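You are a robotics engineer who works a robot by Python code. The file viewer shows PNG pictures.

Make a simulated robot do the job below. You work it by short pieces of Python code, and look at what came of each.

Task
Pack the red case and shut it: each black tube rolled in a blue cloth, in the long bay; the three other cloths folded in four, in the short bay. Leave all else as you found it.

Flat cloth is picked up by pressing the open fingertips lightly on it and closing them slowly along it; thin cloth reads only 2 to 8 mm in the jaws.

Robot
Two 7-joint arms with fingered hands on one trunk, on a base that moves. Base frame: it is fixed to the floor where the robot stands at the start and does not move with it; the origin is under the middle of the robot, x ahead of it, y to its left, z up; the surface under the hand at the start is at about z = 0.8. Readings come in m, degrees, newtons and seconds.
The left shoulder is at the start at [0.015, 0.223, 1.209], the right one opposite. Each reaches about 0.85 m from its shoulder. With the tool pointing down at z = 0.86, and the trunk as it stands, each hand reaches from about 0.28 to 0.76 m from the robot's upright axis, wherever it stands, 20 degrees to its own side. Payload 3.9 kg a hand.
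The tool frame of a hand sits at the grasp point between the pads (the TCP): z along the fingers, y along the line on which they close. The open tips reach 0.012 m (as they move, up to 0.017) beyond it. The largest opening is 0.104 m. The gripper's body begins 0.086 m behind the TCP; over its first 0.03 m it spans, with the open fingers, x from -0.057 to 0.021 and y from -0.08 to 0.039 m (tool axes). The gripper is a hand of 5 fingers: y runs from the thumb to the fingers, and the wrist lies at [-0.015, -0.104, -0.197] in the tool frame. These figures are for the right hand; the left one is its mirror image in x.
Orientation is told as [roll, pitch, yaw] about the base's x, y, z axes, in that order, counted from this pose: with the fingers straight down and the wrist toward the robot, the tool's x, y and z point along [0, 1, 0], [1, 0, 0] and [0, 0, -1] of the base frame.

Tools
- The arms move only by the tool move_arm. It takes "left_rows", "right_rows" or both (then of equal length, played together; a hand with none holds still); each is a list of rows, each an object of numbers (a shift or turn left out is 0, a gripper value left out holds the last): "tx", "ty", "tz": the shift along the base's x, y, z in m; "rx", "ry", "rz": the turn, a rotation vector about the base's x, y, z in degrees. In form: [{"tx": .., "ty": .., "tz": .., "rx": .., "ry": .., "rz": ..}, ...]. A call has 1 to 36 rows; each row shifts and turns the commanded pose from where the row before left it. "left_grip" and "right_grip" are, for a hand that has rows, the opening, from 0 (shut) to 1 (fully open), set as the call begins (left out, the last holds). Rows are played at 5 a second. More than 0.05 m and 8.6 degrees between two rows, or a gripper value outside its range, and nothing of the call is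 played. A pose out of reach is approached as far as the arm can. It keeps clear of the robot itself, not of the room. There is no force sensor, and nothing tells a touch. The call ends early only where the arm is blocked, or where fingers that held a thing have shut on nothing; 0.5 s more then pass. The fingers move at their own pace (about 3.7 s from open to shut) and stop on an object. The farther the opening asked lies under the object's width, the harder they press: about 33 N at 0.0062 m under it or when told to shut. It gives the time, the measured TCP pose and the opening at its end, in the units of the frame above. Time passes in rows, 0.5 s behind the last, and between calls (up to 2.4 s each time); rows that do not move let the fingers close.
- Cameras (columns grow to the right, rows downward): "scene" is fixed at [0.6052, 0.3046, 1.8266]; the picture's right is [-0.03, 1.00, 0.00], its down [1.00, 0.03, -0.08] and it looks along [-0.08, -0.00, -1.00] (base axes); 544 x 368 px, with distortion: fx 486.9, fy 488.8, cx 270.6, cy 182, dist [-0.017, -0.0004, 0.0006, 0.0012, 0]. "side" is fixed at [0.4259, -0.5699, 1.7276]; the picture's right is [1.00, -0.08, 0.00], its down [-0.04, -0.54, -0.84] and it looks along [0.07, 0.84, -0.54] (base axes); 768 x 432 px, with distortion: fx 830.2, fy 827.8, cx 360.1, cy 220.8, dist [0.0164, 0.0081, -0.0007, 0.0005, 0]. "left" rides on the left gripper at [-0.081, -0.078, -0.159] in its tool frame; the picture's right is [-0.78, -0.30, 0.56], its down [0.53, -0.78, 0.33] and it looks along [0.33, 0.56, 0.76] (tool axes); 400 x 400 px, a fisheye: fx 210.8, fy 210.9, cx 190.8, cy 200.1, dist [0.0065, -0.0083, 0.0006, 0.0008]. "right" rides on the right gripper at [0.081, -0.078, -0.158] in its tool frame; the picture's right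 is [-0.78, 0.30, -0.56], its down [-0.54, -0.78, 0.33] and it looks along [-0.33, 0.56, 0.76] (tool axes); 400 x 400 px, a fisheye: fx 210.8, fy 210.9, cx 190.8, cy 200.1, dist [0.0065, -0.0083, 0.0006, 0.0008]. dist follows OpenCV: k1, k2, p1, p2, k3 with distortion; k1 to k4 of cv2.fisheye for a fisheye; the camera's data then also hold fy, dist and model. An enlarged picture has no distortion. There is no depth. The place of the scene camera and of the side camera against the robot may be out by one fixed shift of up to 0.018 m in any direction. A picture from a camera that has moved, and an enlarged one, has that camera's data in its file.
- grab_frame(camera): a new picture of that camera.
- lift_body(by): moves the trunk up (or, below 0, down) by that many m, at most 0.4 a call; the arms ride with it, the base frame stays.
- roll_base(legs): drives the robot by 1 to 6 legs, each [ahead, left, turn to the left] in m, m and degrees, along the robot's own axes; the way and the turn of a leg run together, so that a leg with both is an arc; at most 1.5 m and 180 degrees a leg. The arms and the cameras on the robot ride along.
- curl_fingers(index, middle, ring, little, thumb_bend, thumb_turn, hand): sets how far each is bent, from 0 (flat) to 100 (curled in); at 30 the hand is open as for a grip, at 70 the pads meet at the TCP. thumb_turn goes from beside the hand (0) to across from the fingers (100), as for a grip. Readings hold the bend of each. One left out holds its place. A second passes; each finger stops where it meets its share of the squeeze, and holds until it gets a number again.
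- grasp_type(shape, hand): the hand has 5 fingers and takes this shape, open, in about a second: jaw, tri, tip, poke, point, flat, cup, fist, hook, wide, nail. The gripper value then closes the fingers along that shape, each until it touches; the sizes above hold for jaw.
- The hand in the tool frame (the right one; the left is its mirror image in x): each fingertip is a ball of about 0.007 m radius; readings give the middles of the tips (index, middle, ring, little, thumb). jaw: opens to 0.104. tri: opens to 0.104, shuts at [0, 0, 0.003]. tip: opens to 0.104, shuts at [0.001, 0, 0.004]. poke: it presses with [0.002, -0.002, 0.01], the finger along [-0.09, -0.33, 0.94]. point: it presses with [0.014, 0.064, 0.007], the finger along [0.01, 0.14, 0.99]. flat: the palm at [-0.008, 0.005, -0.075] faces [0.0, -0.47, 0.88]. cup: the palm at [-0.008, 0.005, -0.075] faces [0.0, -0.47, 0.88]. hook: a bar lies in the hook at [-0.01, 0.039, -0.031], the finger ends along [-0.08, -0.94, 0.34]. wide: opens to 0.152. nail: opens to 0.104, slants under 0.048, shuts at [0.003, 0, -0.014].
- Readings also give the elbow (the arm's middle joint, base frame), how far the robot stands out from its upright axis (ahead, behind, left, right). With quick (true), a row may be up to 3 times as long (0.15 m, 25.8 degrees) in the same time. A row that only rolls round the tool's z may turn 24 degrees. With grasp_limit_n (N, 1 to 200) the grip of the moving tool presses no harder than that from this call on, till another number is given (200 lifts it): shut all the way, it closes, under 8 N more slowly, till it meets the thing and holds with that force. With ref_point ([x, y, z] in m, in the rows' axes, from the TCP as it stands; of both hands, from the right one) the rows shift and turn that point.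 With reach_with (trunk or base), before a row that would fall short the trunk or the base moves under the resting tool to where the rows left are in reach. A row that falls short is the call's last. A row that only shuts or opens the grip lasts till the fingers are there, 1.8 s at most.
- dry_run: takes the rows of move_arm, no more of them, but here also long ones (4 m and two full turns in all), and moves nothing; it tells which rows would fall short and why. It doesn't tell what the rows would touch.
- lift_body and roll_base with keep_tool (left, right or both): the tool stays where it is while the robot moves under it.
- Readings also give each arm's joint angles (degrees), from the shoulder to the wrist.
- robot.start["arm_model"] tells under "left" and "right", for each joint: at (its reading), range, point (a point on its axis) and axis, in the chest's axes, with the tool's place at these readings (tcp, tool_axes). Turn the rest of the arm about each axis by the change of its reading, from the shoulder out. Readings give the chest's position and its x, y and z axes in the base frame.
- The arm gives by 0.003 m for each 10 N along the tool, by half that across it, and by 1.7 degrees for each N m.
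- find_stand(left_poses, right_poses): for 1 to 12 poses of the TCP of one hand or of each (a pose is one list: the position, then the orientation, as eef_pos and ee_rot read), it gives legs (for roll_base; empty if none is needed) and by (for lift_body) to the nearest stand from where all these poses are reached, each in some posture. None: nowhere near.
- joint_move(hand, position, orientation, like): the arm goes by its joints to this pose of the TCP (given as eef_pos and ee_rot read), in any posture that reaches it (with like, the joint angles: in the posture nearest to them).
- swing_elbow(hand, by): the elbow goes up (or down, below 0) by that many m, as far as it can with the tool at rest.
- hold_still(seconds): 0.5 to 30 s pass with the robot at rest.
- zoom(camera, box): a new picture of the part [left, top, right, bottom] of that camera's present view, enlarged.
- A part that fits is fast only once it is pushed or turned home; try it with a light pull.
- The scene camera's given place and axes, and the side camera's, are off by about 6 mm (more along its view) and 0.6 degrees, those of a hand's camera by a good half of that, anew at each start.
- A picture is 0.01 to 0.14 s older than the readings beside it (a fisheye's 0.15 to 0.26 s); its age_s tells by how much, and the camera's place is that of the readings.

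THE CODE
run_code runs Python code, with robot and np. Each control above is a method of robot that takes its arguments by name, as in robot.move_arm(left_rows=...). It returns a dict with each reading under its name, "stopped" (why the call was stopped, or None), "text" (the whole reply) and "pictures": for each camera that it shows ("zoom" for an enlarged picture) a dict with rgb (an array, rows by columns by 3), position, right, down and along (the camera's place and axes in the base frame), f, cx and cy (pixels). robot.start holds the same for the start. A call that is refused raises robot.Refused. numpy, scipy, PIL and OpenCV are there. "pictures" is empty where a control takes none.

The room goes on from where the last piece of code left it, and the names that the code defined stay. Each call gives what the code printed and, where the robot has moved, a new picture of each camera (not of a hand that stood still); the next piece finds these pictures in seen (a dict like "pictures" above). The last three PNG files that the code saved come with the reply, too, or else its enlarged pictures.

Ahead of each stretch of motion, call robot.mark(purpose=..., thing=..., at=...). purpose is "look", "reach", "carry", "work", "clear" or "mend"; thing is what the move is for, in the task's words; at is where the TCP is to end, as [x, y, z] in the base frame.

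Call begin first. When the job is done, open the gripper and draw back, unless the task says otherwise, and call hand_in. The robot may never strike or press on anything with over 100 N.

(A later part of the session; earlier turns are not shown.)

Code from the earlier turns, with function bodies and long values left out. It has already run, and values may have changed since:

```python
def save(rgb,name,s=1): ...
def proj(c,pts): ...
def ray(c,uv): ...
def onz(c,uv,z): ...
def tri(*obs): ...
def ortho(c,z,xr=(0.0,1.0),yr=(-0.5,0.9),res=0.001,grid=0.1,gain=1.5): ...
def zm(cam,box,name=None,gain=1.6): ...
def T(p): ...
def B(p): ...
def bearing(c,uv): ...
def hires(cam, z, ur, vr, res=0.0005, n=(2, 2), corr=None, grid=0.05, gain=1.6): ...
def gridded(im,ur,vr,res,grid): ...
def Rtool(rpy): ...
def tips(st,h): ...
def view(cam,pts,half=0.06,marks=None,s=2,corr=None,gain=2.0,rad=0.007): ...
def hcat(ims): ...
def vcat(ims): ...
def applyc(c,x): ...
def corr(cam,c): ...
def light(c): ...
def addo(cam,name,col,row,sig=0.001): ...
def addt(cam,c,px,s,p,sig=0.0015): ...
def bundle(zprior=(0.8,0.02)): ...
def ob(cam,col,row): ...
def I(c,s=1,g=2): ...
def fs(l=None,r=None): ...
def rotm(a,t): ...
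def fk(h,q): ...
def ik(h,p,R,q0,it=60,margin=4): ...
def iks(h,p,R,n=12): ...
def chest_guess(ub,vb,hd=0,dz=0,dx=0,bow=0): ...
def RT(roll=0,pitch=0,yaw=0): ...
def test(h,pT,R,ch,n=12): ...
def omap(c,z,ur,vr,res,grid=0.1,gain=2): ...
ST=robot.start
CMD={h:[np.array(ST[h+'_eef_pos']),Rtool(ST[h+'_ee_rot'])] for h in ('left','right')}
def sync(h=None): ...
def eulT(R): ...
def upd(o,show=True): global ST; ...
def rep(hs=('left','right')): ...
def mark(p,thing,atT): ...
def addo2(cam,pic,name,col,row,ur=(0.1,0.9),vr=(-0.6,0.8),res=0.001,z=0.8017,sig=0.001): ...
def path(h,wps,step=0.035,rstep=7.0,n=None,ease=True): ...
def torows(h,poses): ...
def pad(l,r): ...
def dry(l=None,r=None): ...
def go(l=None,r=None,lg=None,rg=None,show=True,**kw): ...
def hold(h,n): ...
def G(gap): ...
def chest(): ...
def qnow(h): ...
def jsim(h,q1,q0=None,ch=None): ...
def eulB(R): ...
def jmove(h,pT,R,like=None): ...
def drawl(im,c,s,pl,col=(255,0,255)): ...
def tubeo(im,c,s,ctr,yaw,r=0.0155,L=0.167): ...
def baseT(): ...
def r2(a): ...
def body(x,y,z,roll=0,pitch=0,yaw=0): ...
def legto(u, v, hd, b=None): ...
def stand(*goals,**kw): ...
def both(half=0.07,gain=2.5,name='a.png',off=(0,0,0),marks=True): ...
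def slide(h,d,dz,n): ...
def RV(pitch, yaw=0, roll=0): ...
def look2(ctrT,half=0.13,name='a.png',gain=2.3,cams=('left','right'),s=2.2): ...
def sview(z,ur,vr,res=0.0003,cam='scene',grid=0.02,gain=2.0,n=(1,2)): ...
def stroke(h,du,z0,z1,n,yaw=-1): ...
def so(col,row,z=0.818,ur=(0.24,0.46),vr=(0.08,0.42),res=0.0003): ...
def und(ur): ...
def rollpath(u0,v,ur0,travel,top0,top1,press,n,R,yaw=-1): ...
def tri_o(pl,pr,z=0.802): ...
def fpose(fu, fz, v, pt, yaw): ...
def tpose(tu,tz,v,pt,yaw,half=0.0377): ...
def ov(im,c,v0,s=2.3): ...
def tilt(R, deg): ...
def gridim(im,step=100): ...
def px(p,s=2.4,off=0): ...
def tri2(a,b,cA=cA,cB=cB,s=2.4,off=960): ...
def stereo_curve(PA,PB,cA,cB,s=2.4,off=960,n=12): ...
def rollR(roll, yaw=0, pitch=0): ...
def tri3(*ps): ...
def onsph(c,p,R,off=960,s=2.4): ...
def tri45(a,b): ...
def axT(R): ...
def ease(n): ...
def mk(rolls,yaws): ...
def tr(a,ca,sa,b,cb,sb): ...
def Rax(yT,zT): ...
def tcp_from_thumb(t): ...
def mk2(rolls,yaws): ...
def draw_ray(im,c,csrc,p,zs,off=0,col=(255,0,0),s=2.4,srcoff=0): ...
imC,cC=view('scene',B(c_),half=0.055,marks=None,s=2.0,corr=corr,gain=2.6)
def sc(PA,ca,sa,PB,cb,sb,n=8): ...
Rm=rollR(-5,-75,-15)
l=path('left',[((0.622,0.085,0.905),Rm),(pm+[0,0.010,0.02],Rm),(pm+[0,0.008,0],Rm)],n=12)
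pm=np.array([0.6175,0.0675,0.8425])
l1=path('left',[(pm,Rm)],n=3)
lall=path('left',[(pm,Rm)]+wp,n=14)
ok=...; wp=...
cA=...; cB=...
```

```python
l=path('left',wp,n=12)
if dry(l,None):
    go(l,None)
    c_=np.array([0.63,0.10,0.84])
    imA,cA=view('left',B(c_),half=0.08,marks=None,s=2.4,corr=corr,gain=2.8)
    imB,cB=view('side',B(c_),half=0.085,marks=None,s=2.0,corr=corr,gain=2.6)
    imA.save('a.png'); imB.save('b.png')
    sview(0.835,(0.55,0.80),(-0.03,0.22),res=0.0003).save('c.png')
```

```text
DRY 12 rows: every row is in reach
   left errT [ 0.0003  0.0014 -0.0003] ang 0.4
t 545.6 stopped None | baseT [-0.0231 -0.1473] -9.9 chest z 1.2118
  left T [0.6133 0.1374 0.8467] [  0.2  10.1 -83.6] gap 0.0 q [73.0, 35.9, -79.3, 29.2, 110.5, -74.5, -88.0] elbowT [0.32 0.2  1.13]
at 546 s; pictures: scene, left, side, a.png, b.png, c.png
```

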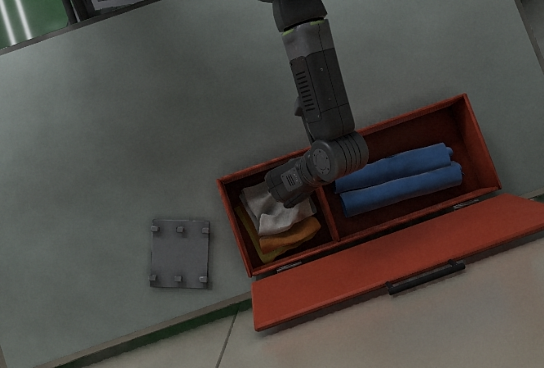

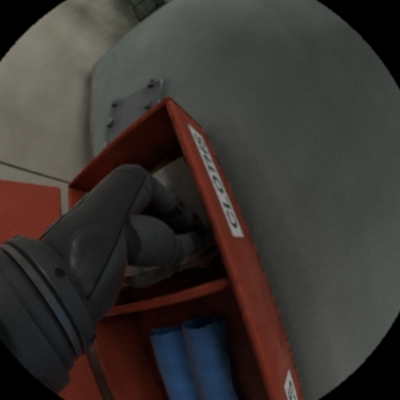

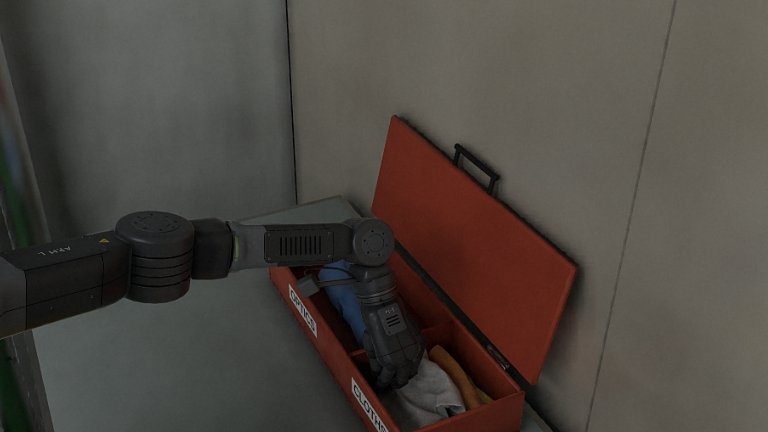

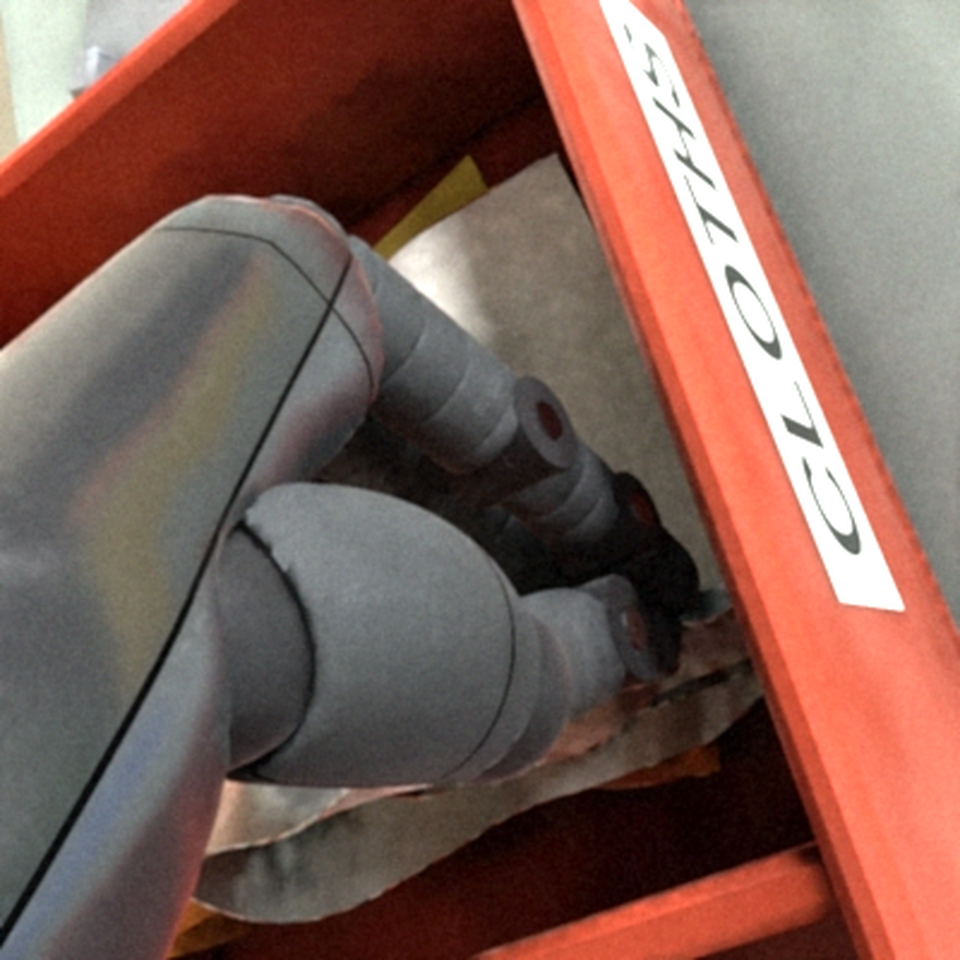

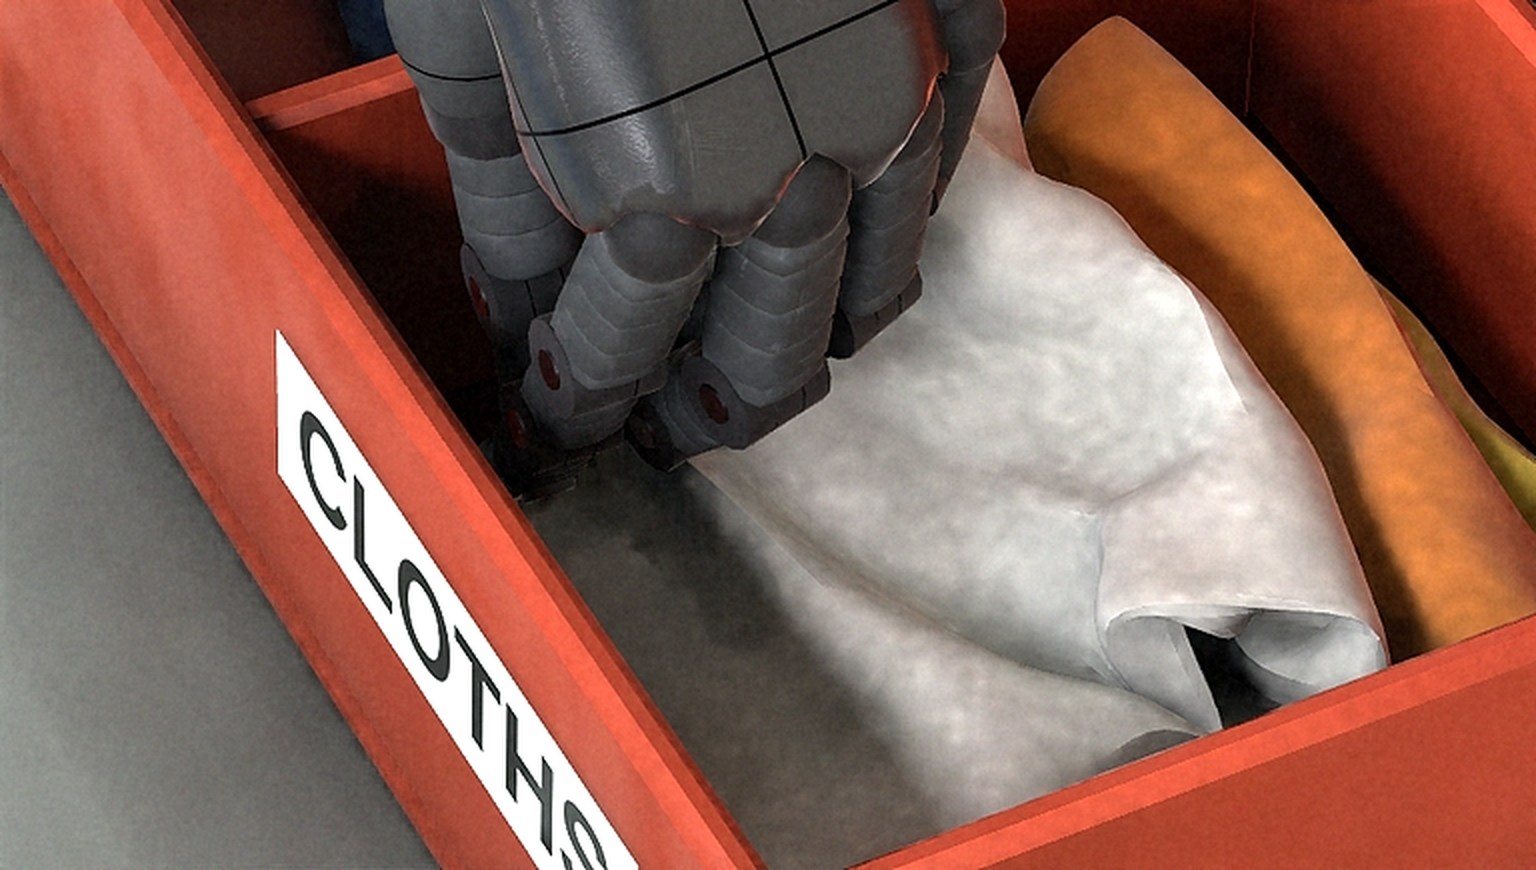

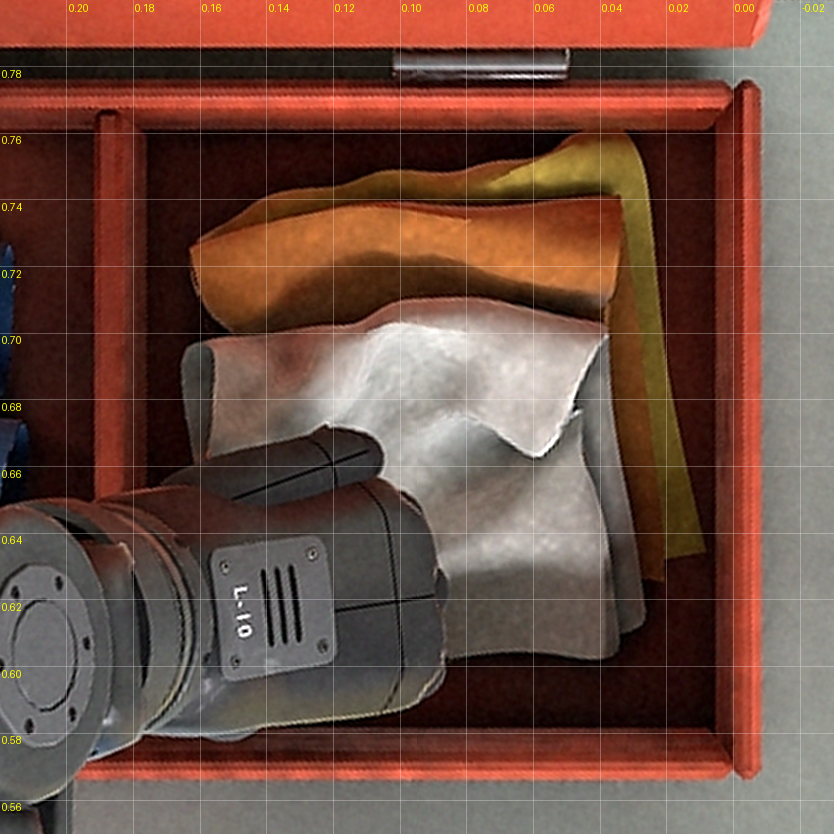

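```python
sync()
Re=rollR(0,-84,10); pe=np.array([0.613,0.136,0.846])
mark('clear','white cloth',[0.56,0.22,1.02])
l=path('left',[(pe+[0,-0.003,0],Re)],n=2)
go(l+[l[-1]],None,lg=G(0.018),show=False)
l=path('left',[(pe+[0,-0.003,0.03],Re),((0.607,0.145,0.925),rollR(0,-75,4)),((0.58,0.20,0.99),rollR(0,-40,-10)),((0.55,0.24,1.03),rollR(0,-15,-25))],n=15)
if dry(l,None):
    go(l,None)
    c_=np.array([0.655,0.09,0.845])
    imA,cA=view('left',B(c_),half=0.10,marks=None,s=2.4,corr=corr,gain=2.4)
    imB,cB=view('side',B(c_),half=0.095,marks=None,s=2.0,corr=corr,gain=2.3)
    imA.save('a.png'); imB.save('b.png')
    sview(0.84,(0.55,0.80),(-0.03,0.22),res=0.0003).save('c.png')
```

```text
DRY 15 rows: every row is in reach
   left errT [-0.0001 -0.0004  0.0001] ang 0.3
t 550.9 stopped None | baseT [-0.0231 -0.1473] -9.9 chest z 1.2115
  left T [0.5499 0.2396 1.0301] [  0.3 -24.9 -15.3] gap 0.0177 q [68.8, 92.0, -76.6, 104.2, 70.4, -20.5, 20.1] elbowT [0.1  0.39 1.21]
at 551 s; pictures: scene, left, side, a.png, b.png, c.png
```

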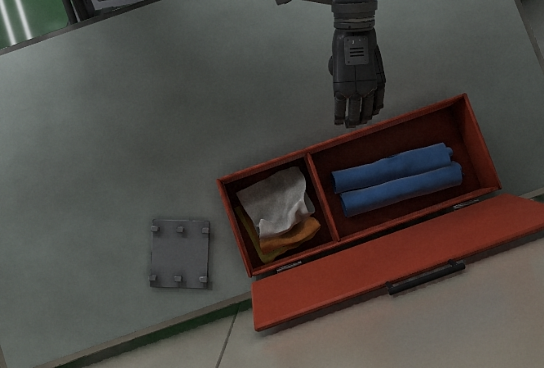

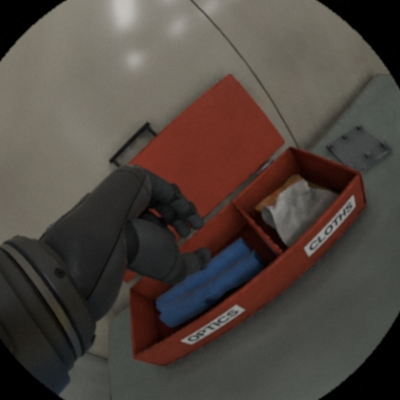

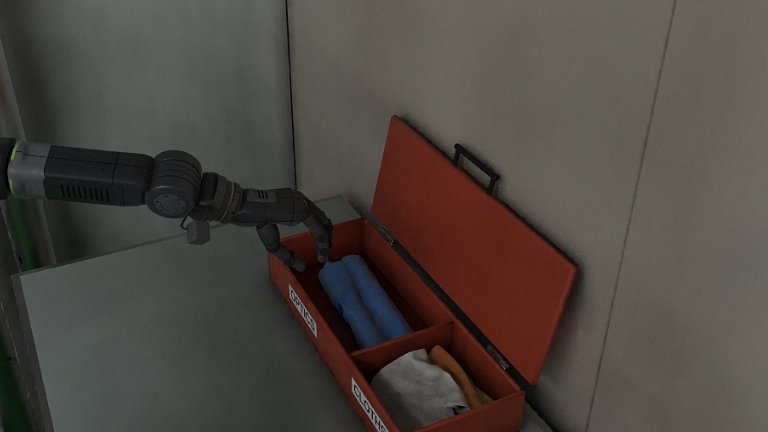

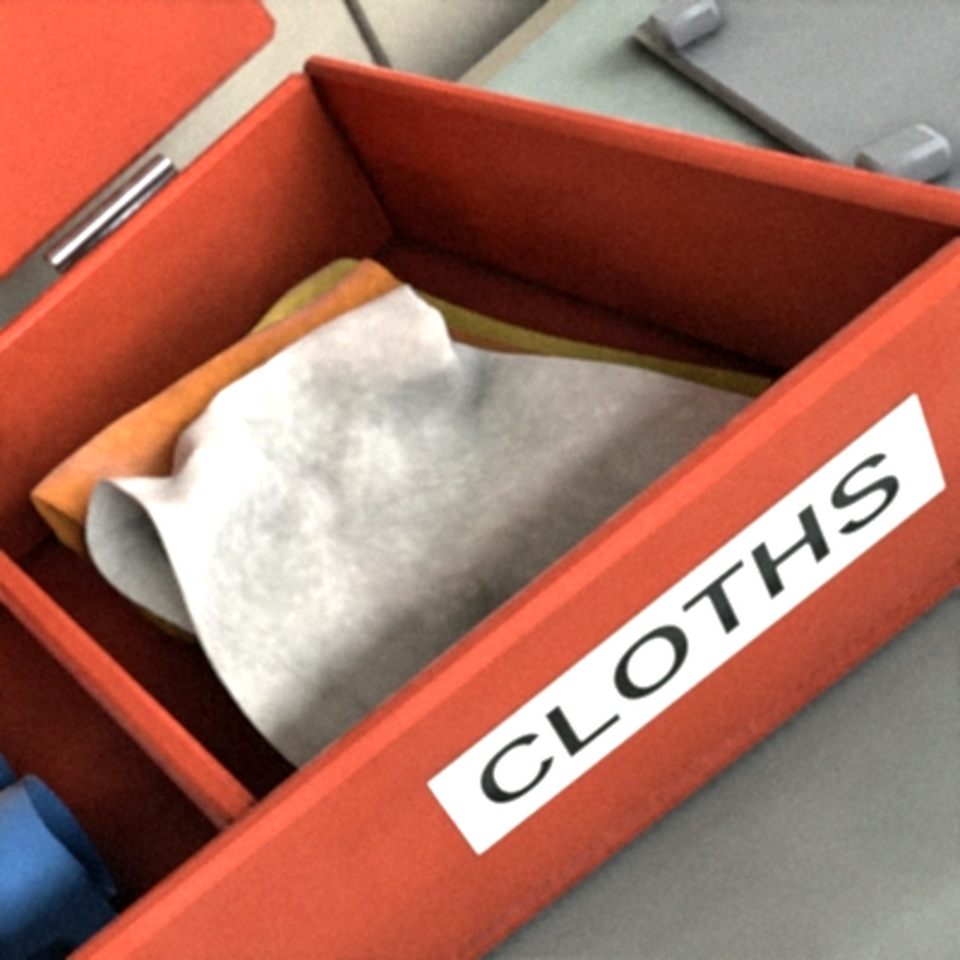

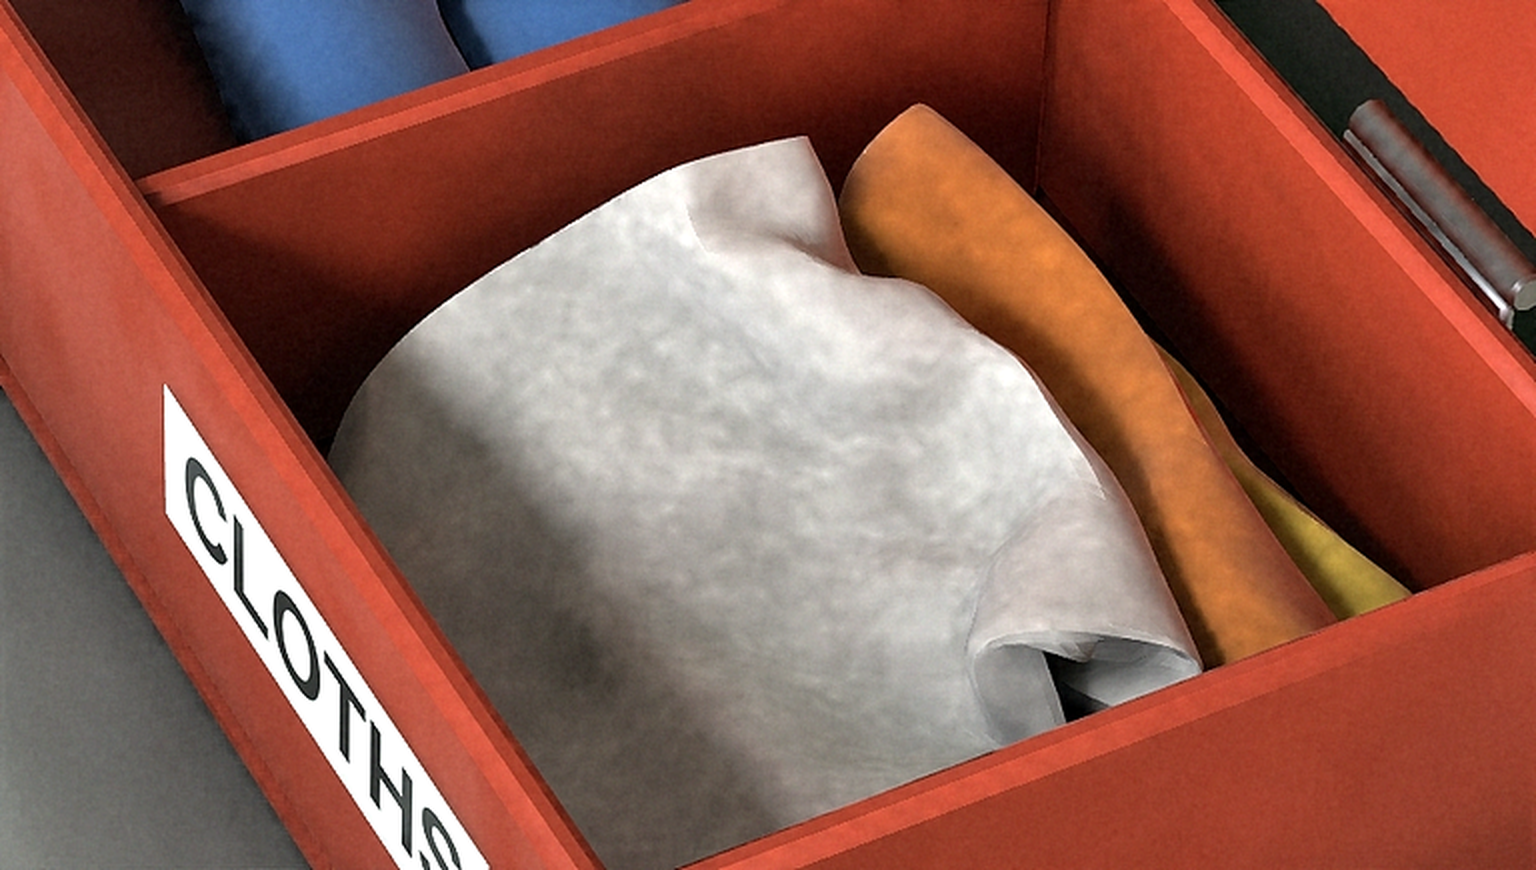

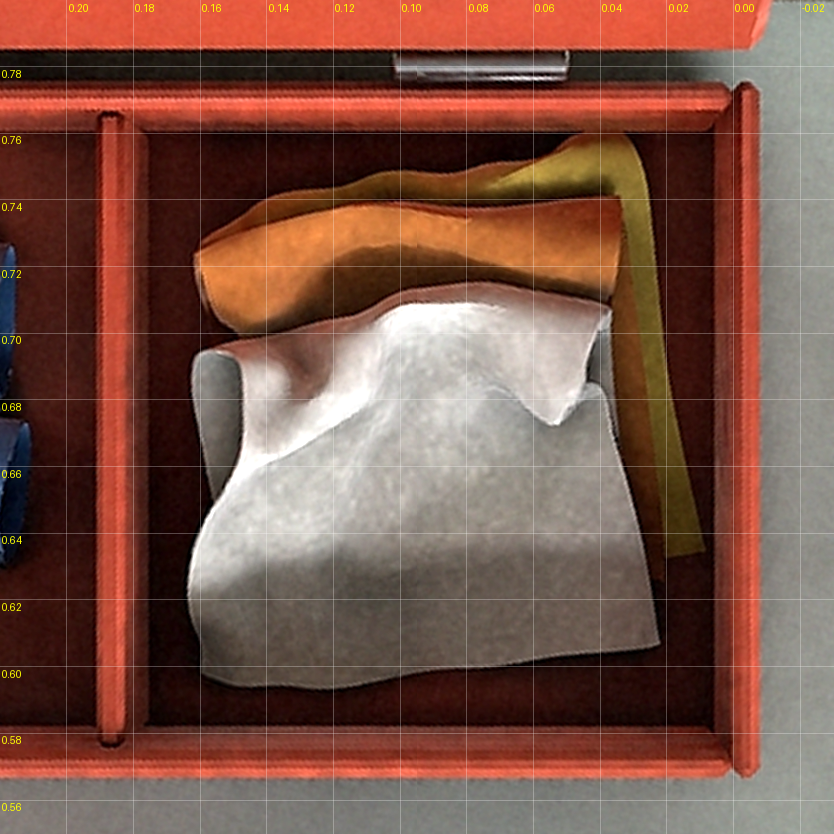

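```python
print('peakL',tr((108,478),cA,2.4,(806,137),cB,2.0))
print('peakR',tr((412,289),cA,2.4,(1198,668),cB,2.0), tr((448,335),cA,2.4,(1000,637),cB,2.0))
c_=np.array([0.855,0.26,1.11])
imA,cA=view('left',B(c_),half=0.10,marks=None,s=2.4,corr=corr,gain=2.4)
imB,cB=view('side',B(c_),half=0.085,marks=None,s=2.0,corr=corr,gain=2.6)
imC,cC=view('scene',B(c_),half=0.07,marks=None,s=2.0,corr=corr,gain=2.4)
imA.save('a.png'); imB.save('b.png'); imC.save('c.png')
```

```text
peakL (array([0.6896, 0.144 , 0.8795]), [0.0015, 0.0015])
peakR (array([0.7061, 0.0383, 0.8428]), [0.0009, 0.0009]) (array([0.6754, 0.0514, 0.8514]), [0.001, 0.001])
at 551 s; pictures: a.png, b.png, c.png
```

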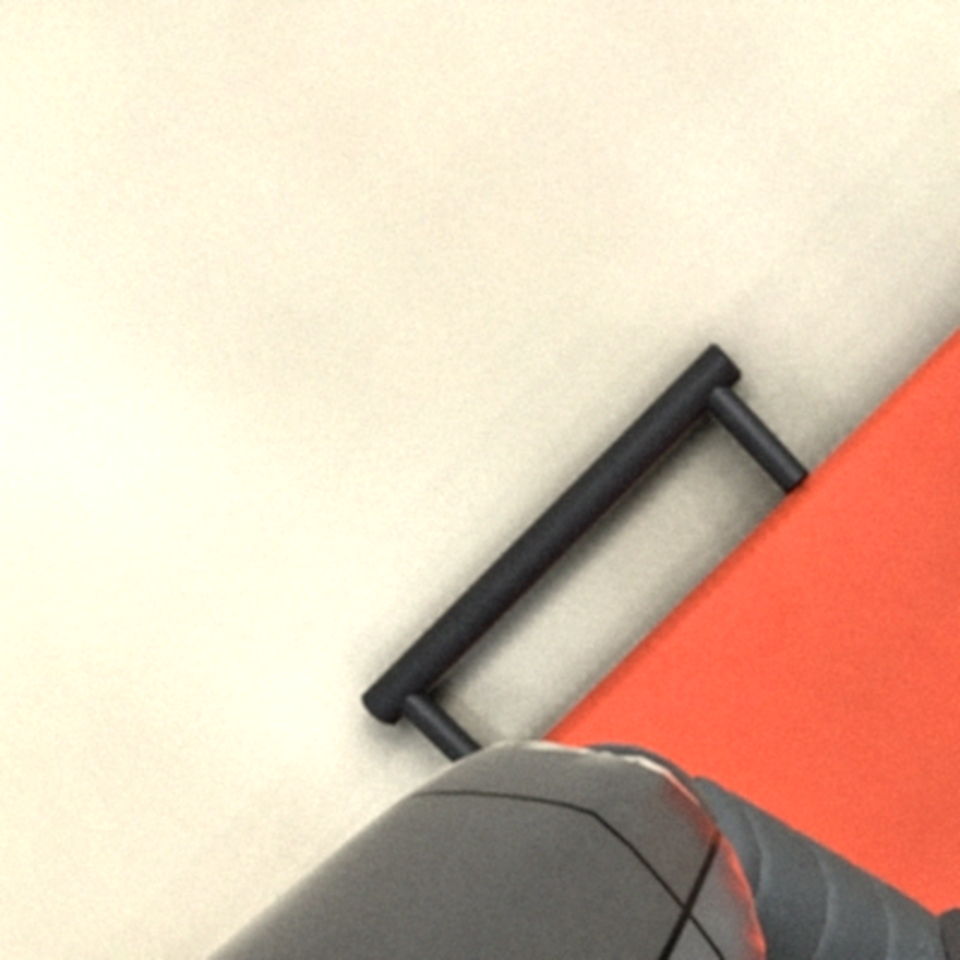

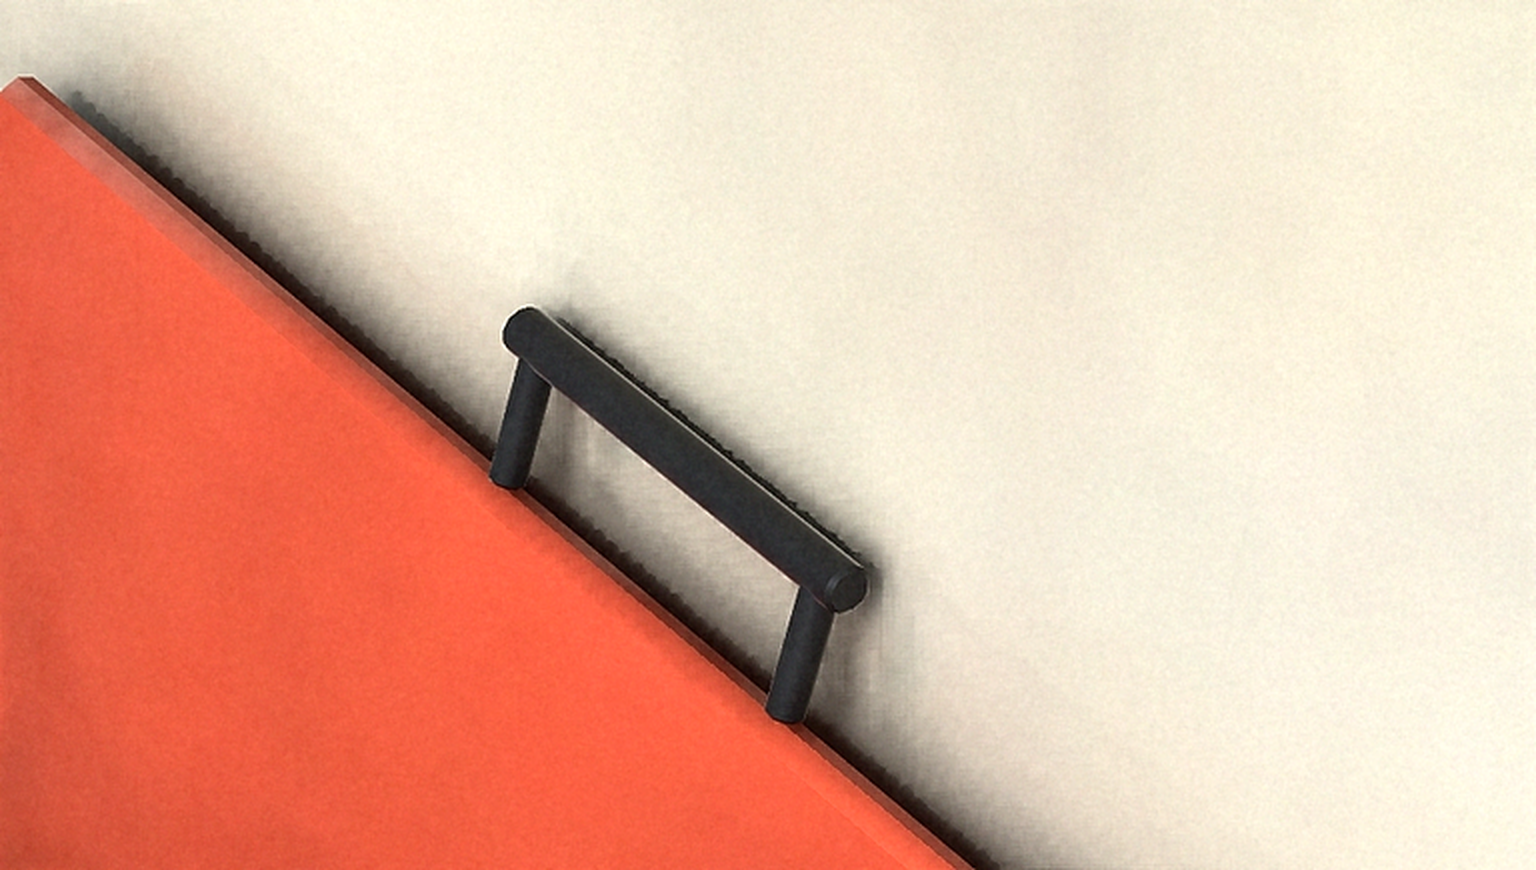

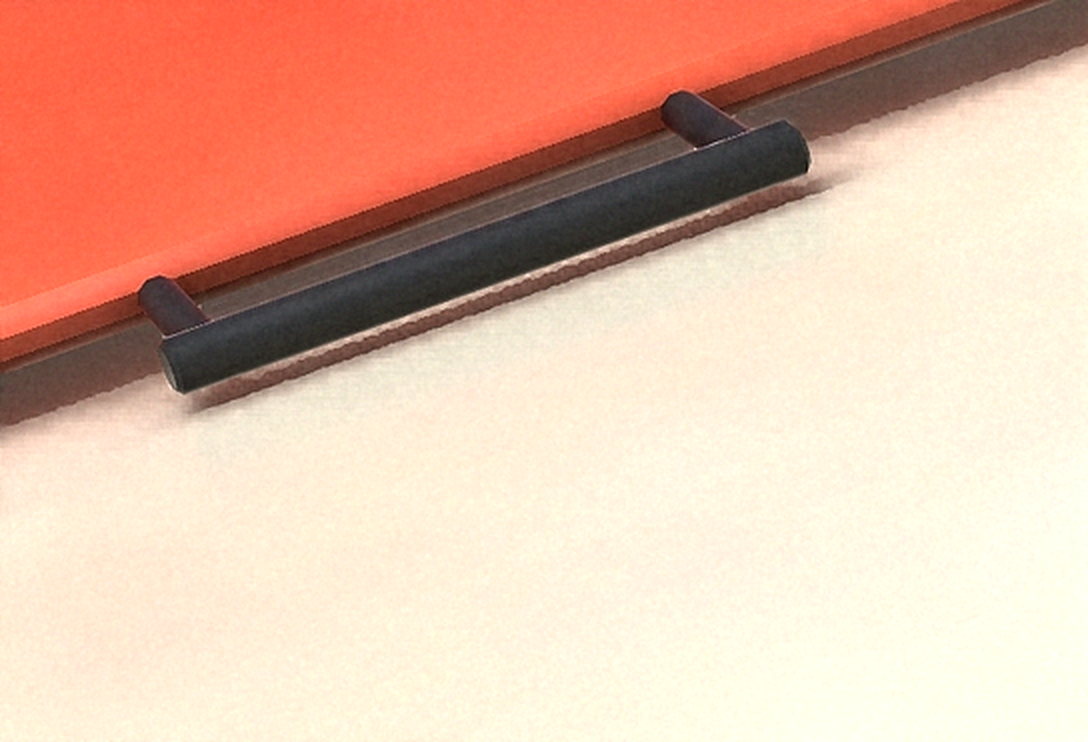

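```python
print('R end',tr((728,358),cA,2.4,(848,592),cB,2.0), tr((173,367),cC,2.0,(848,592),cB,2.0))
print('L end',tr((377,708),cA,2.4,(527,332),cB,2.0), tr((800,148),cC,2.0,(527,332),cB,2.0))
print('R post',tr((797,480),cA,2.4,(786,712),cB,2.0), tr((155,293),cC,2.0,(786,712),cB,2.0))
print('L post',tr((680,110),cC,2.0,(508,478),cB,2.0))
c_=np.array([0.79,0.03,0.92])
imA2,cA2=view('left',B(c_),half=0.10,marks=None,s=2.4,corr=corr,gain=2.4)
imB2,cB2=view('side',B(c_),half=0.09,marks=None,s=2.0,corr=corr,gain=2.6)
imC2,cC2=view('scene',B(c_),half=0.08,marks=None,s=2.0,corr=corr,gain=2.4)
imA2.save('a.png'); imB2.save('b.png'); imC2.save('c.png')
```

```text
R end (array([0.8315, 0.1979, 1.1136]), [0.0006, 0.0006]) (array([0.832 , 0.199 , 1.1136]), [0.0, 0.0])
L end (array([0.832 , 0.3117, 1.1135]), [0.0002, 0.0002]) (array([0.8332, 0.3144, 1.1122]), [0.0004, 0.0004])
R post (array([0.8254, 0.2052, 1.0856]), [0.0007, 0.0007]) (array([0.8249, 0.2051, 1.0866]), [0.0002, 0.0002])
L post (array([0.8256, 0.3055, 1.0858]), [0.0002, 0.0002])
at 551 s; pictures: a.png, b.png, c.png
```

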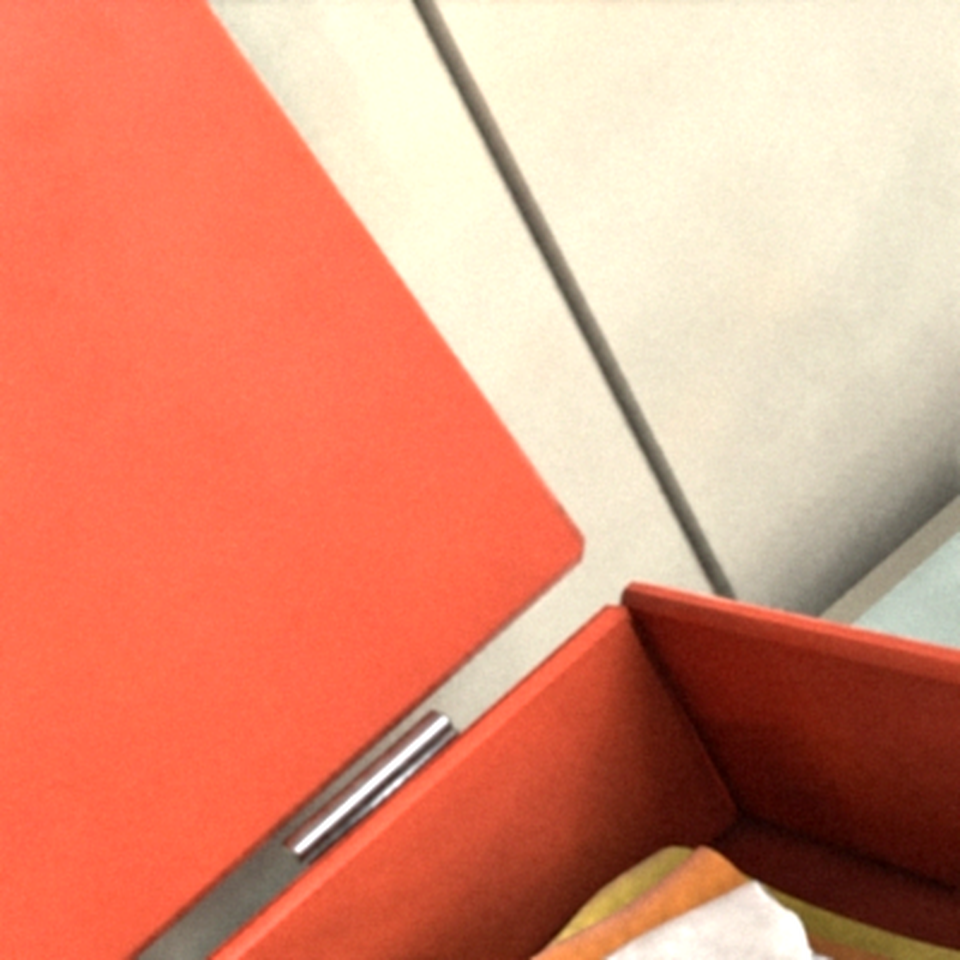

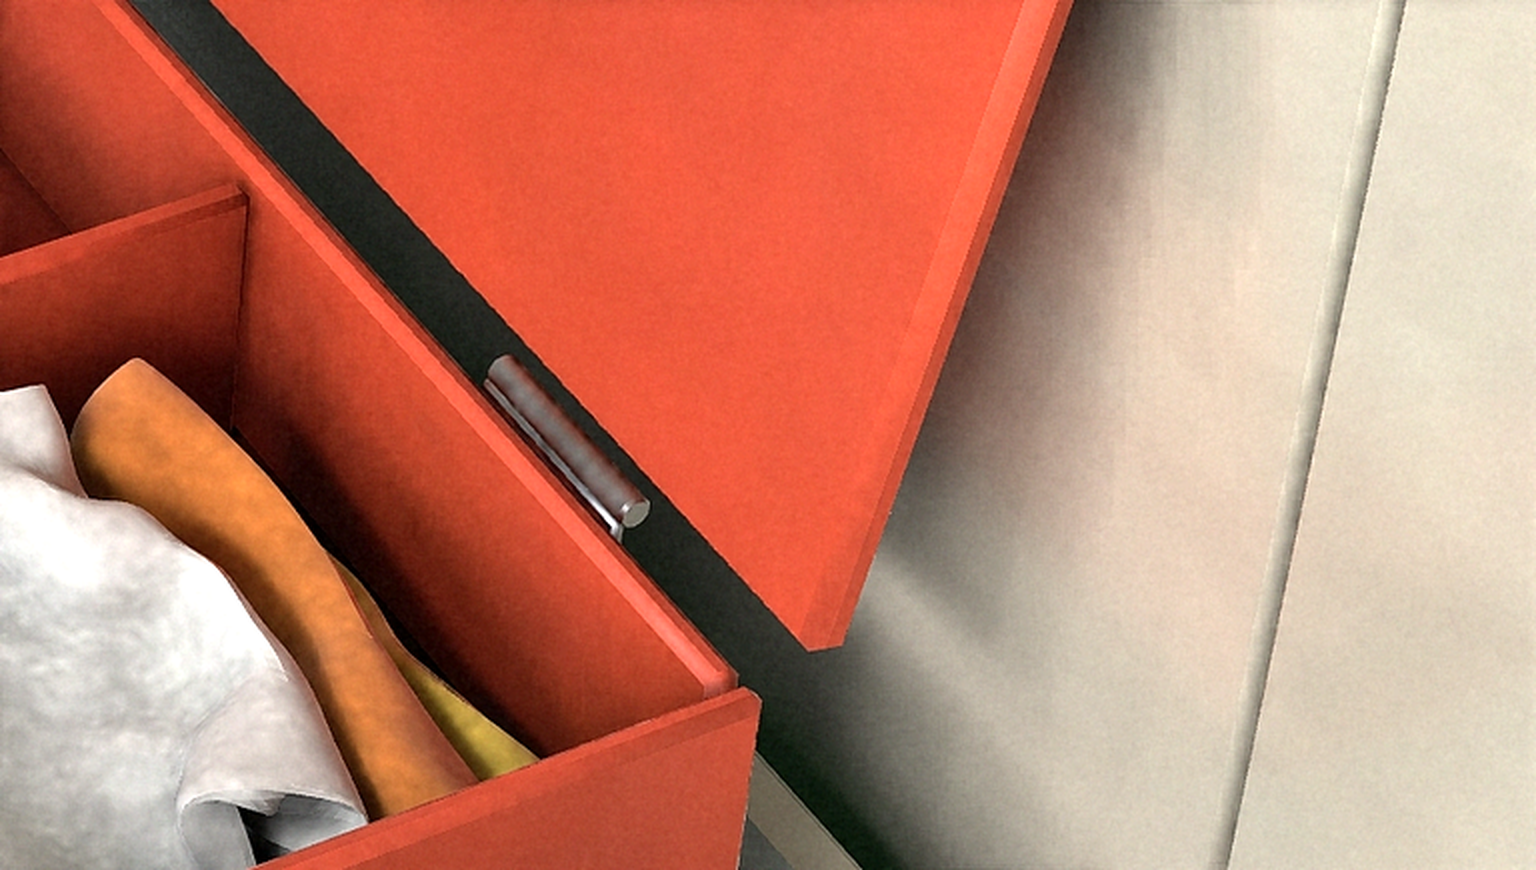

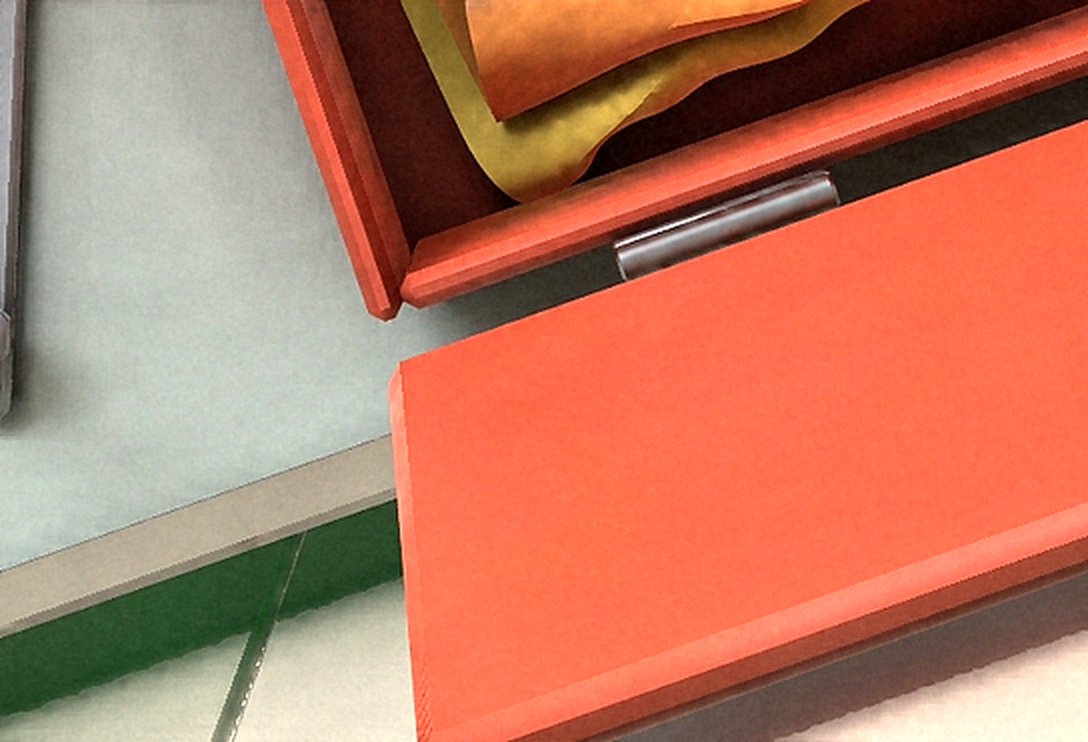

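```python
print('hinge',tr((636,514),cB2,2.0,(622,264),cC2,2.0), tr((636,514),cB2,2.0,(440,718),cA2,2.4))
print('hinge l',tr((505,368),cB2,2.0,(833,190),cC2,2.0))
print('seam',sc([(1392,0),(1340,270),(1275,600),(1220,865)],cB2,2.0,[(425,0),(520,190),(620,385),(725,590)],cA2,2.4,n=5))
print('lid corner',tr((805,648),cB2,2.0,(402,362),cC2,2.0))
print(ST['stands out'])
```

```text
hinge (array([0.7762, 0.0518, 0.8871]), [0.0001, 0.0001]) (array([0.776 , 0.0518, 0.8868]), [0.0003, 0.0003])
hinge l (array([0.7762, 0.1003, 0.8876]), [0.0001, 0.0001])
seam [[ 0.8488 -0.0478  1.0291  0.058 ]
 [ 0.8421 -0.0563  1.0119  0.018 ]
 [ 0.8389 -0.0603  0.9755  0.0002]
 [ 0.839  -0.0604  0.9209  0.0002]
 [ 0.8387 -0.0605  0.8636  0.0002]]
lid corner (array([0.7799, 0.0001, 0.8934]), [0.0002, 0.0002])
[0.57, 0.35, 0.61, 0.57]
at 551 s; pictures: none, as the robot has not moved
```

```python
Hh=np.array([0.776,0.887]); Rb_=0.2333; vb_=0.256
def bar(phi): return np.array([Hh[0]-Rb_*np.cos(np.radians(phi)),vb_,Hh[1]+Rb_*np.sin(np.radians(phi))])
print(bar(103.9))
for stn in [(-0.012,0.05,-21),(-0.012,0.0,-21)]:
    ch=chest_guess(*stn); print(stn)
    for phi,pt in [(103.9,-88),(95,-95),(86,-100),(86,-60),(86,-25),(60,-25),(30,-38),(1,-52)]:
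        s_=test('left',bar(phi)-[0.005,0,0],RV(pt,0),ch,n=8)
        print(phi,pt,len(s_),sorted(s_,key=lambda a:-a[1][1])[:2])
```

```text
[0.832  0.256  1.1135]
(-0.012, 0.05, -21)
103.9 -88 7 [([57, 46, -62, 55, 97, 53, -33], [0.35, 0.39, 1.08]), ([42, 30, -11, 55, -131, -32, 156], [0.33, 0.33, 1.01])]
95 -95 7 [([63, 51, -81, 61, 106, 69, -32], [0.35, 0.4, 1.11]), ([36, 32, -14, 61, 53, 41, -26], [0.31, 0.35, 0.99])]
86 -100 8 [([57, 53, -77, 68, 101, 75, -34], [0.34, 0.42, 1.1]), ([53, 52, -69, 68, 97, 72, -35], [0.33, 0.42, 1.08])]
86 -60 5 [([79, 68, -90, 95, -23, -51, 109], [0.32, 0.48, 1.18]), ([63, 67, -67, 95, -23, -48, 101], [0.31, 0.48, 1.15])]
86 -25 7 [([58, 50, -27, 84, 28, -68, 32], [0.35, 0.41, 1.11]), ([57, 48, -23, 84, 27, -69, 30], [0.35, 0.4, 1.1])]
60 -25 6 [([98, 76, -95, 110, 35, -60, 71], [0.29, 0.51, 1.22]), ([41, 63, -23, 110, 29, -73, 49], [0.29, 0.48, 1.1])]
30 -38 6 [([57, 84, -80, 130, -8, -66, 101], [0.24, 0.53, 1.18]), ([-4, 61, -5, 130, -6, -63, 69], [0.19, 0.51, 1.05])]
1 -52 6 [([-20, 26, 3, 117, -56, -30, 81], [0.05, 0.42, 0.93]), ([-15, 1, 20, 117, -10, -13, 16], [0.02, 0.29, 0.89])]
(-0.012, 0.0, -21)
103.9 -88 4 [([41, 22, 16, 53, -2, 27, 10], [0.33, 0.25, 0.99]), ([44, 17, 27, 53, -26, 29, 23], [0.33, 0.22, 0.99])]
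95 -95 6 [([53, 53, -64, 60, -85, -62, 153], [0.33, 0.37, 1.09]), ([39, 45, -32, 60, 72, 49, -25], [0.31, 0.35, 1.03])]
86 -100 7 [([42, 54, -51, 66, -93, -65, 151], [0.31, 0.39, 1.06]), ([53, 57, -71, 66, -83, -73, 152], [0.32, 0.39, 1.09])]
86 -60 6 [([31, 60, -22, 93, 160, 35, -101], [0.28, 0.43, 1.07]), ([-54, 118, 25, 93, 156, 54, -40], [0.32, 0.42, 1.29])]
86 -25 5 [([99, 68, -93, 82, 49, -47, 51], [0.32, 0.43, 1.23]), ([55, 54, -22, 82, 33, -65, 27], [0.34, 0.38, 1.11])]
60 -25 7 [([89, 83, -85, 109, 38, -55, 64], [0.26, 0.48, 1.21]), ([-37, 102, 33, 109, 38, -48, 74], [0.25, 0.47, 1.26])]
30 -38 5 [([-6, 30, 22, 128, 10, -56, 23], [0.13, 0.36, 0.93]), ([11, 1, 38, 128, 16, -64, -16], [0.16, 0.19, 0.89])]
1 -52 6 [([73, 75, -133, 115, 134, 85, -41], [0.28, 0.46, 1.17]), ([-22, 18, 17, 115, 138, 16, -115], [0.02, 0.34, 0.92])]
at 551 s; pictures: none, as the robot has not moved
```

```python
mark('reach','lid of the red case',bar(103.9))
stand((-0.008,0.03,-21))
sync()
Rh=RV(-86,0)
pre=bar(103.9)+[-0.045,0,-0.002]
l=path('left',[((0.70,0.275,1.085),RV(-62,-8)),(pre,Rh)],n=12)
ok=dry(l,None)
if ok:
    go(l,None,lg=G(0.021))
    c_=np.array([0.815,0.256,1.11])
    imA,cA=view('left',B(c_),half=0.085,marks=None,s=2.4,corr=corr,gain=2.4)
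    imB,cB=view('side',B(c_),half=0.075,marks=None,s=2.0,corr=corr,gain=2.6)
    imC,cC=view('scene',B(c_),half=0.07,marks=None,s=2.0,corr=corr,gain=2.4)
    imA.save('a.png'); imB.save('b.png'); imC.save('c.png')
    print([np.round(T(p),4) for p in tips(ST,'left')])
```

```text
t 553.0 stopped None | baseT [-0.0064  0.0298] -21.2 chest z 1.2115
  left T [0.6281 0.2954 1.0299] [ -0.  -24.9 -26.4] gap 0.0177 q [68.8, 91.9, -76.6, 104.1, 70.6, -20.5, 20.1] elbowT [0.21 0.53 1.21]
  right T [ 0.3762 -0.4068  0.9708] [  0.1   0.2 -14.4] gap 0.0286 q [109.3, 57.9, -121.7, 107.5, 63.0, -46.5, 56.6] elbowT [ 0.   -0.5   1.26]
DRY 12 rows: every row is in reach
   left errT [-0.0005 -0.0018  0.0006] ang 0.3
t 556.0 stopped None | baseT [-0.0064  0.0298] -21.2 chest z 1.2109
  left T [0.7865 0.2542 1.1121] [ -3.2 -85.9   3.4] gap 0.0204 q [65.0, 58.6, -84.8, 73.3, -64.2, -63.8, 141.4] elbowT [0.34 0.42 1.13]
[array([0.7911, 0.2492, 1.1291]), array([0.792 , 0.2656, 1.1285]), array([0.7889, 0.2834, 1.1301]), array([0.7754, 0.2973, 1.1328]), array([0.7876, 0.2545, 1.0936])]
at 556 s; pictures: scene, right, left, side, a.png, b.png, c.png
```

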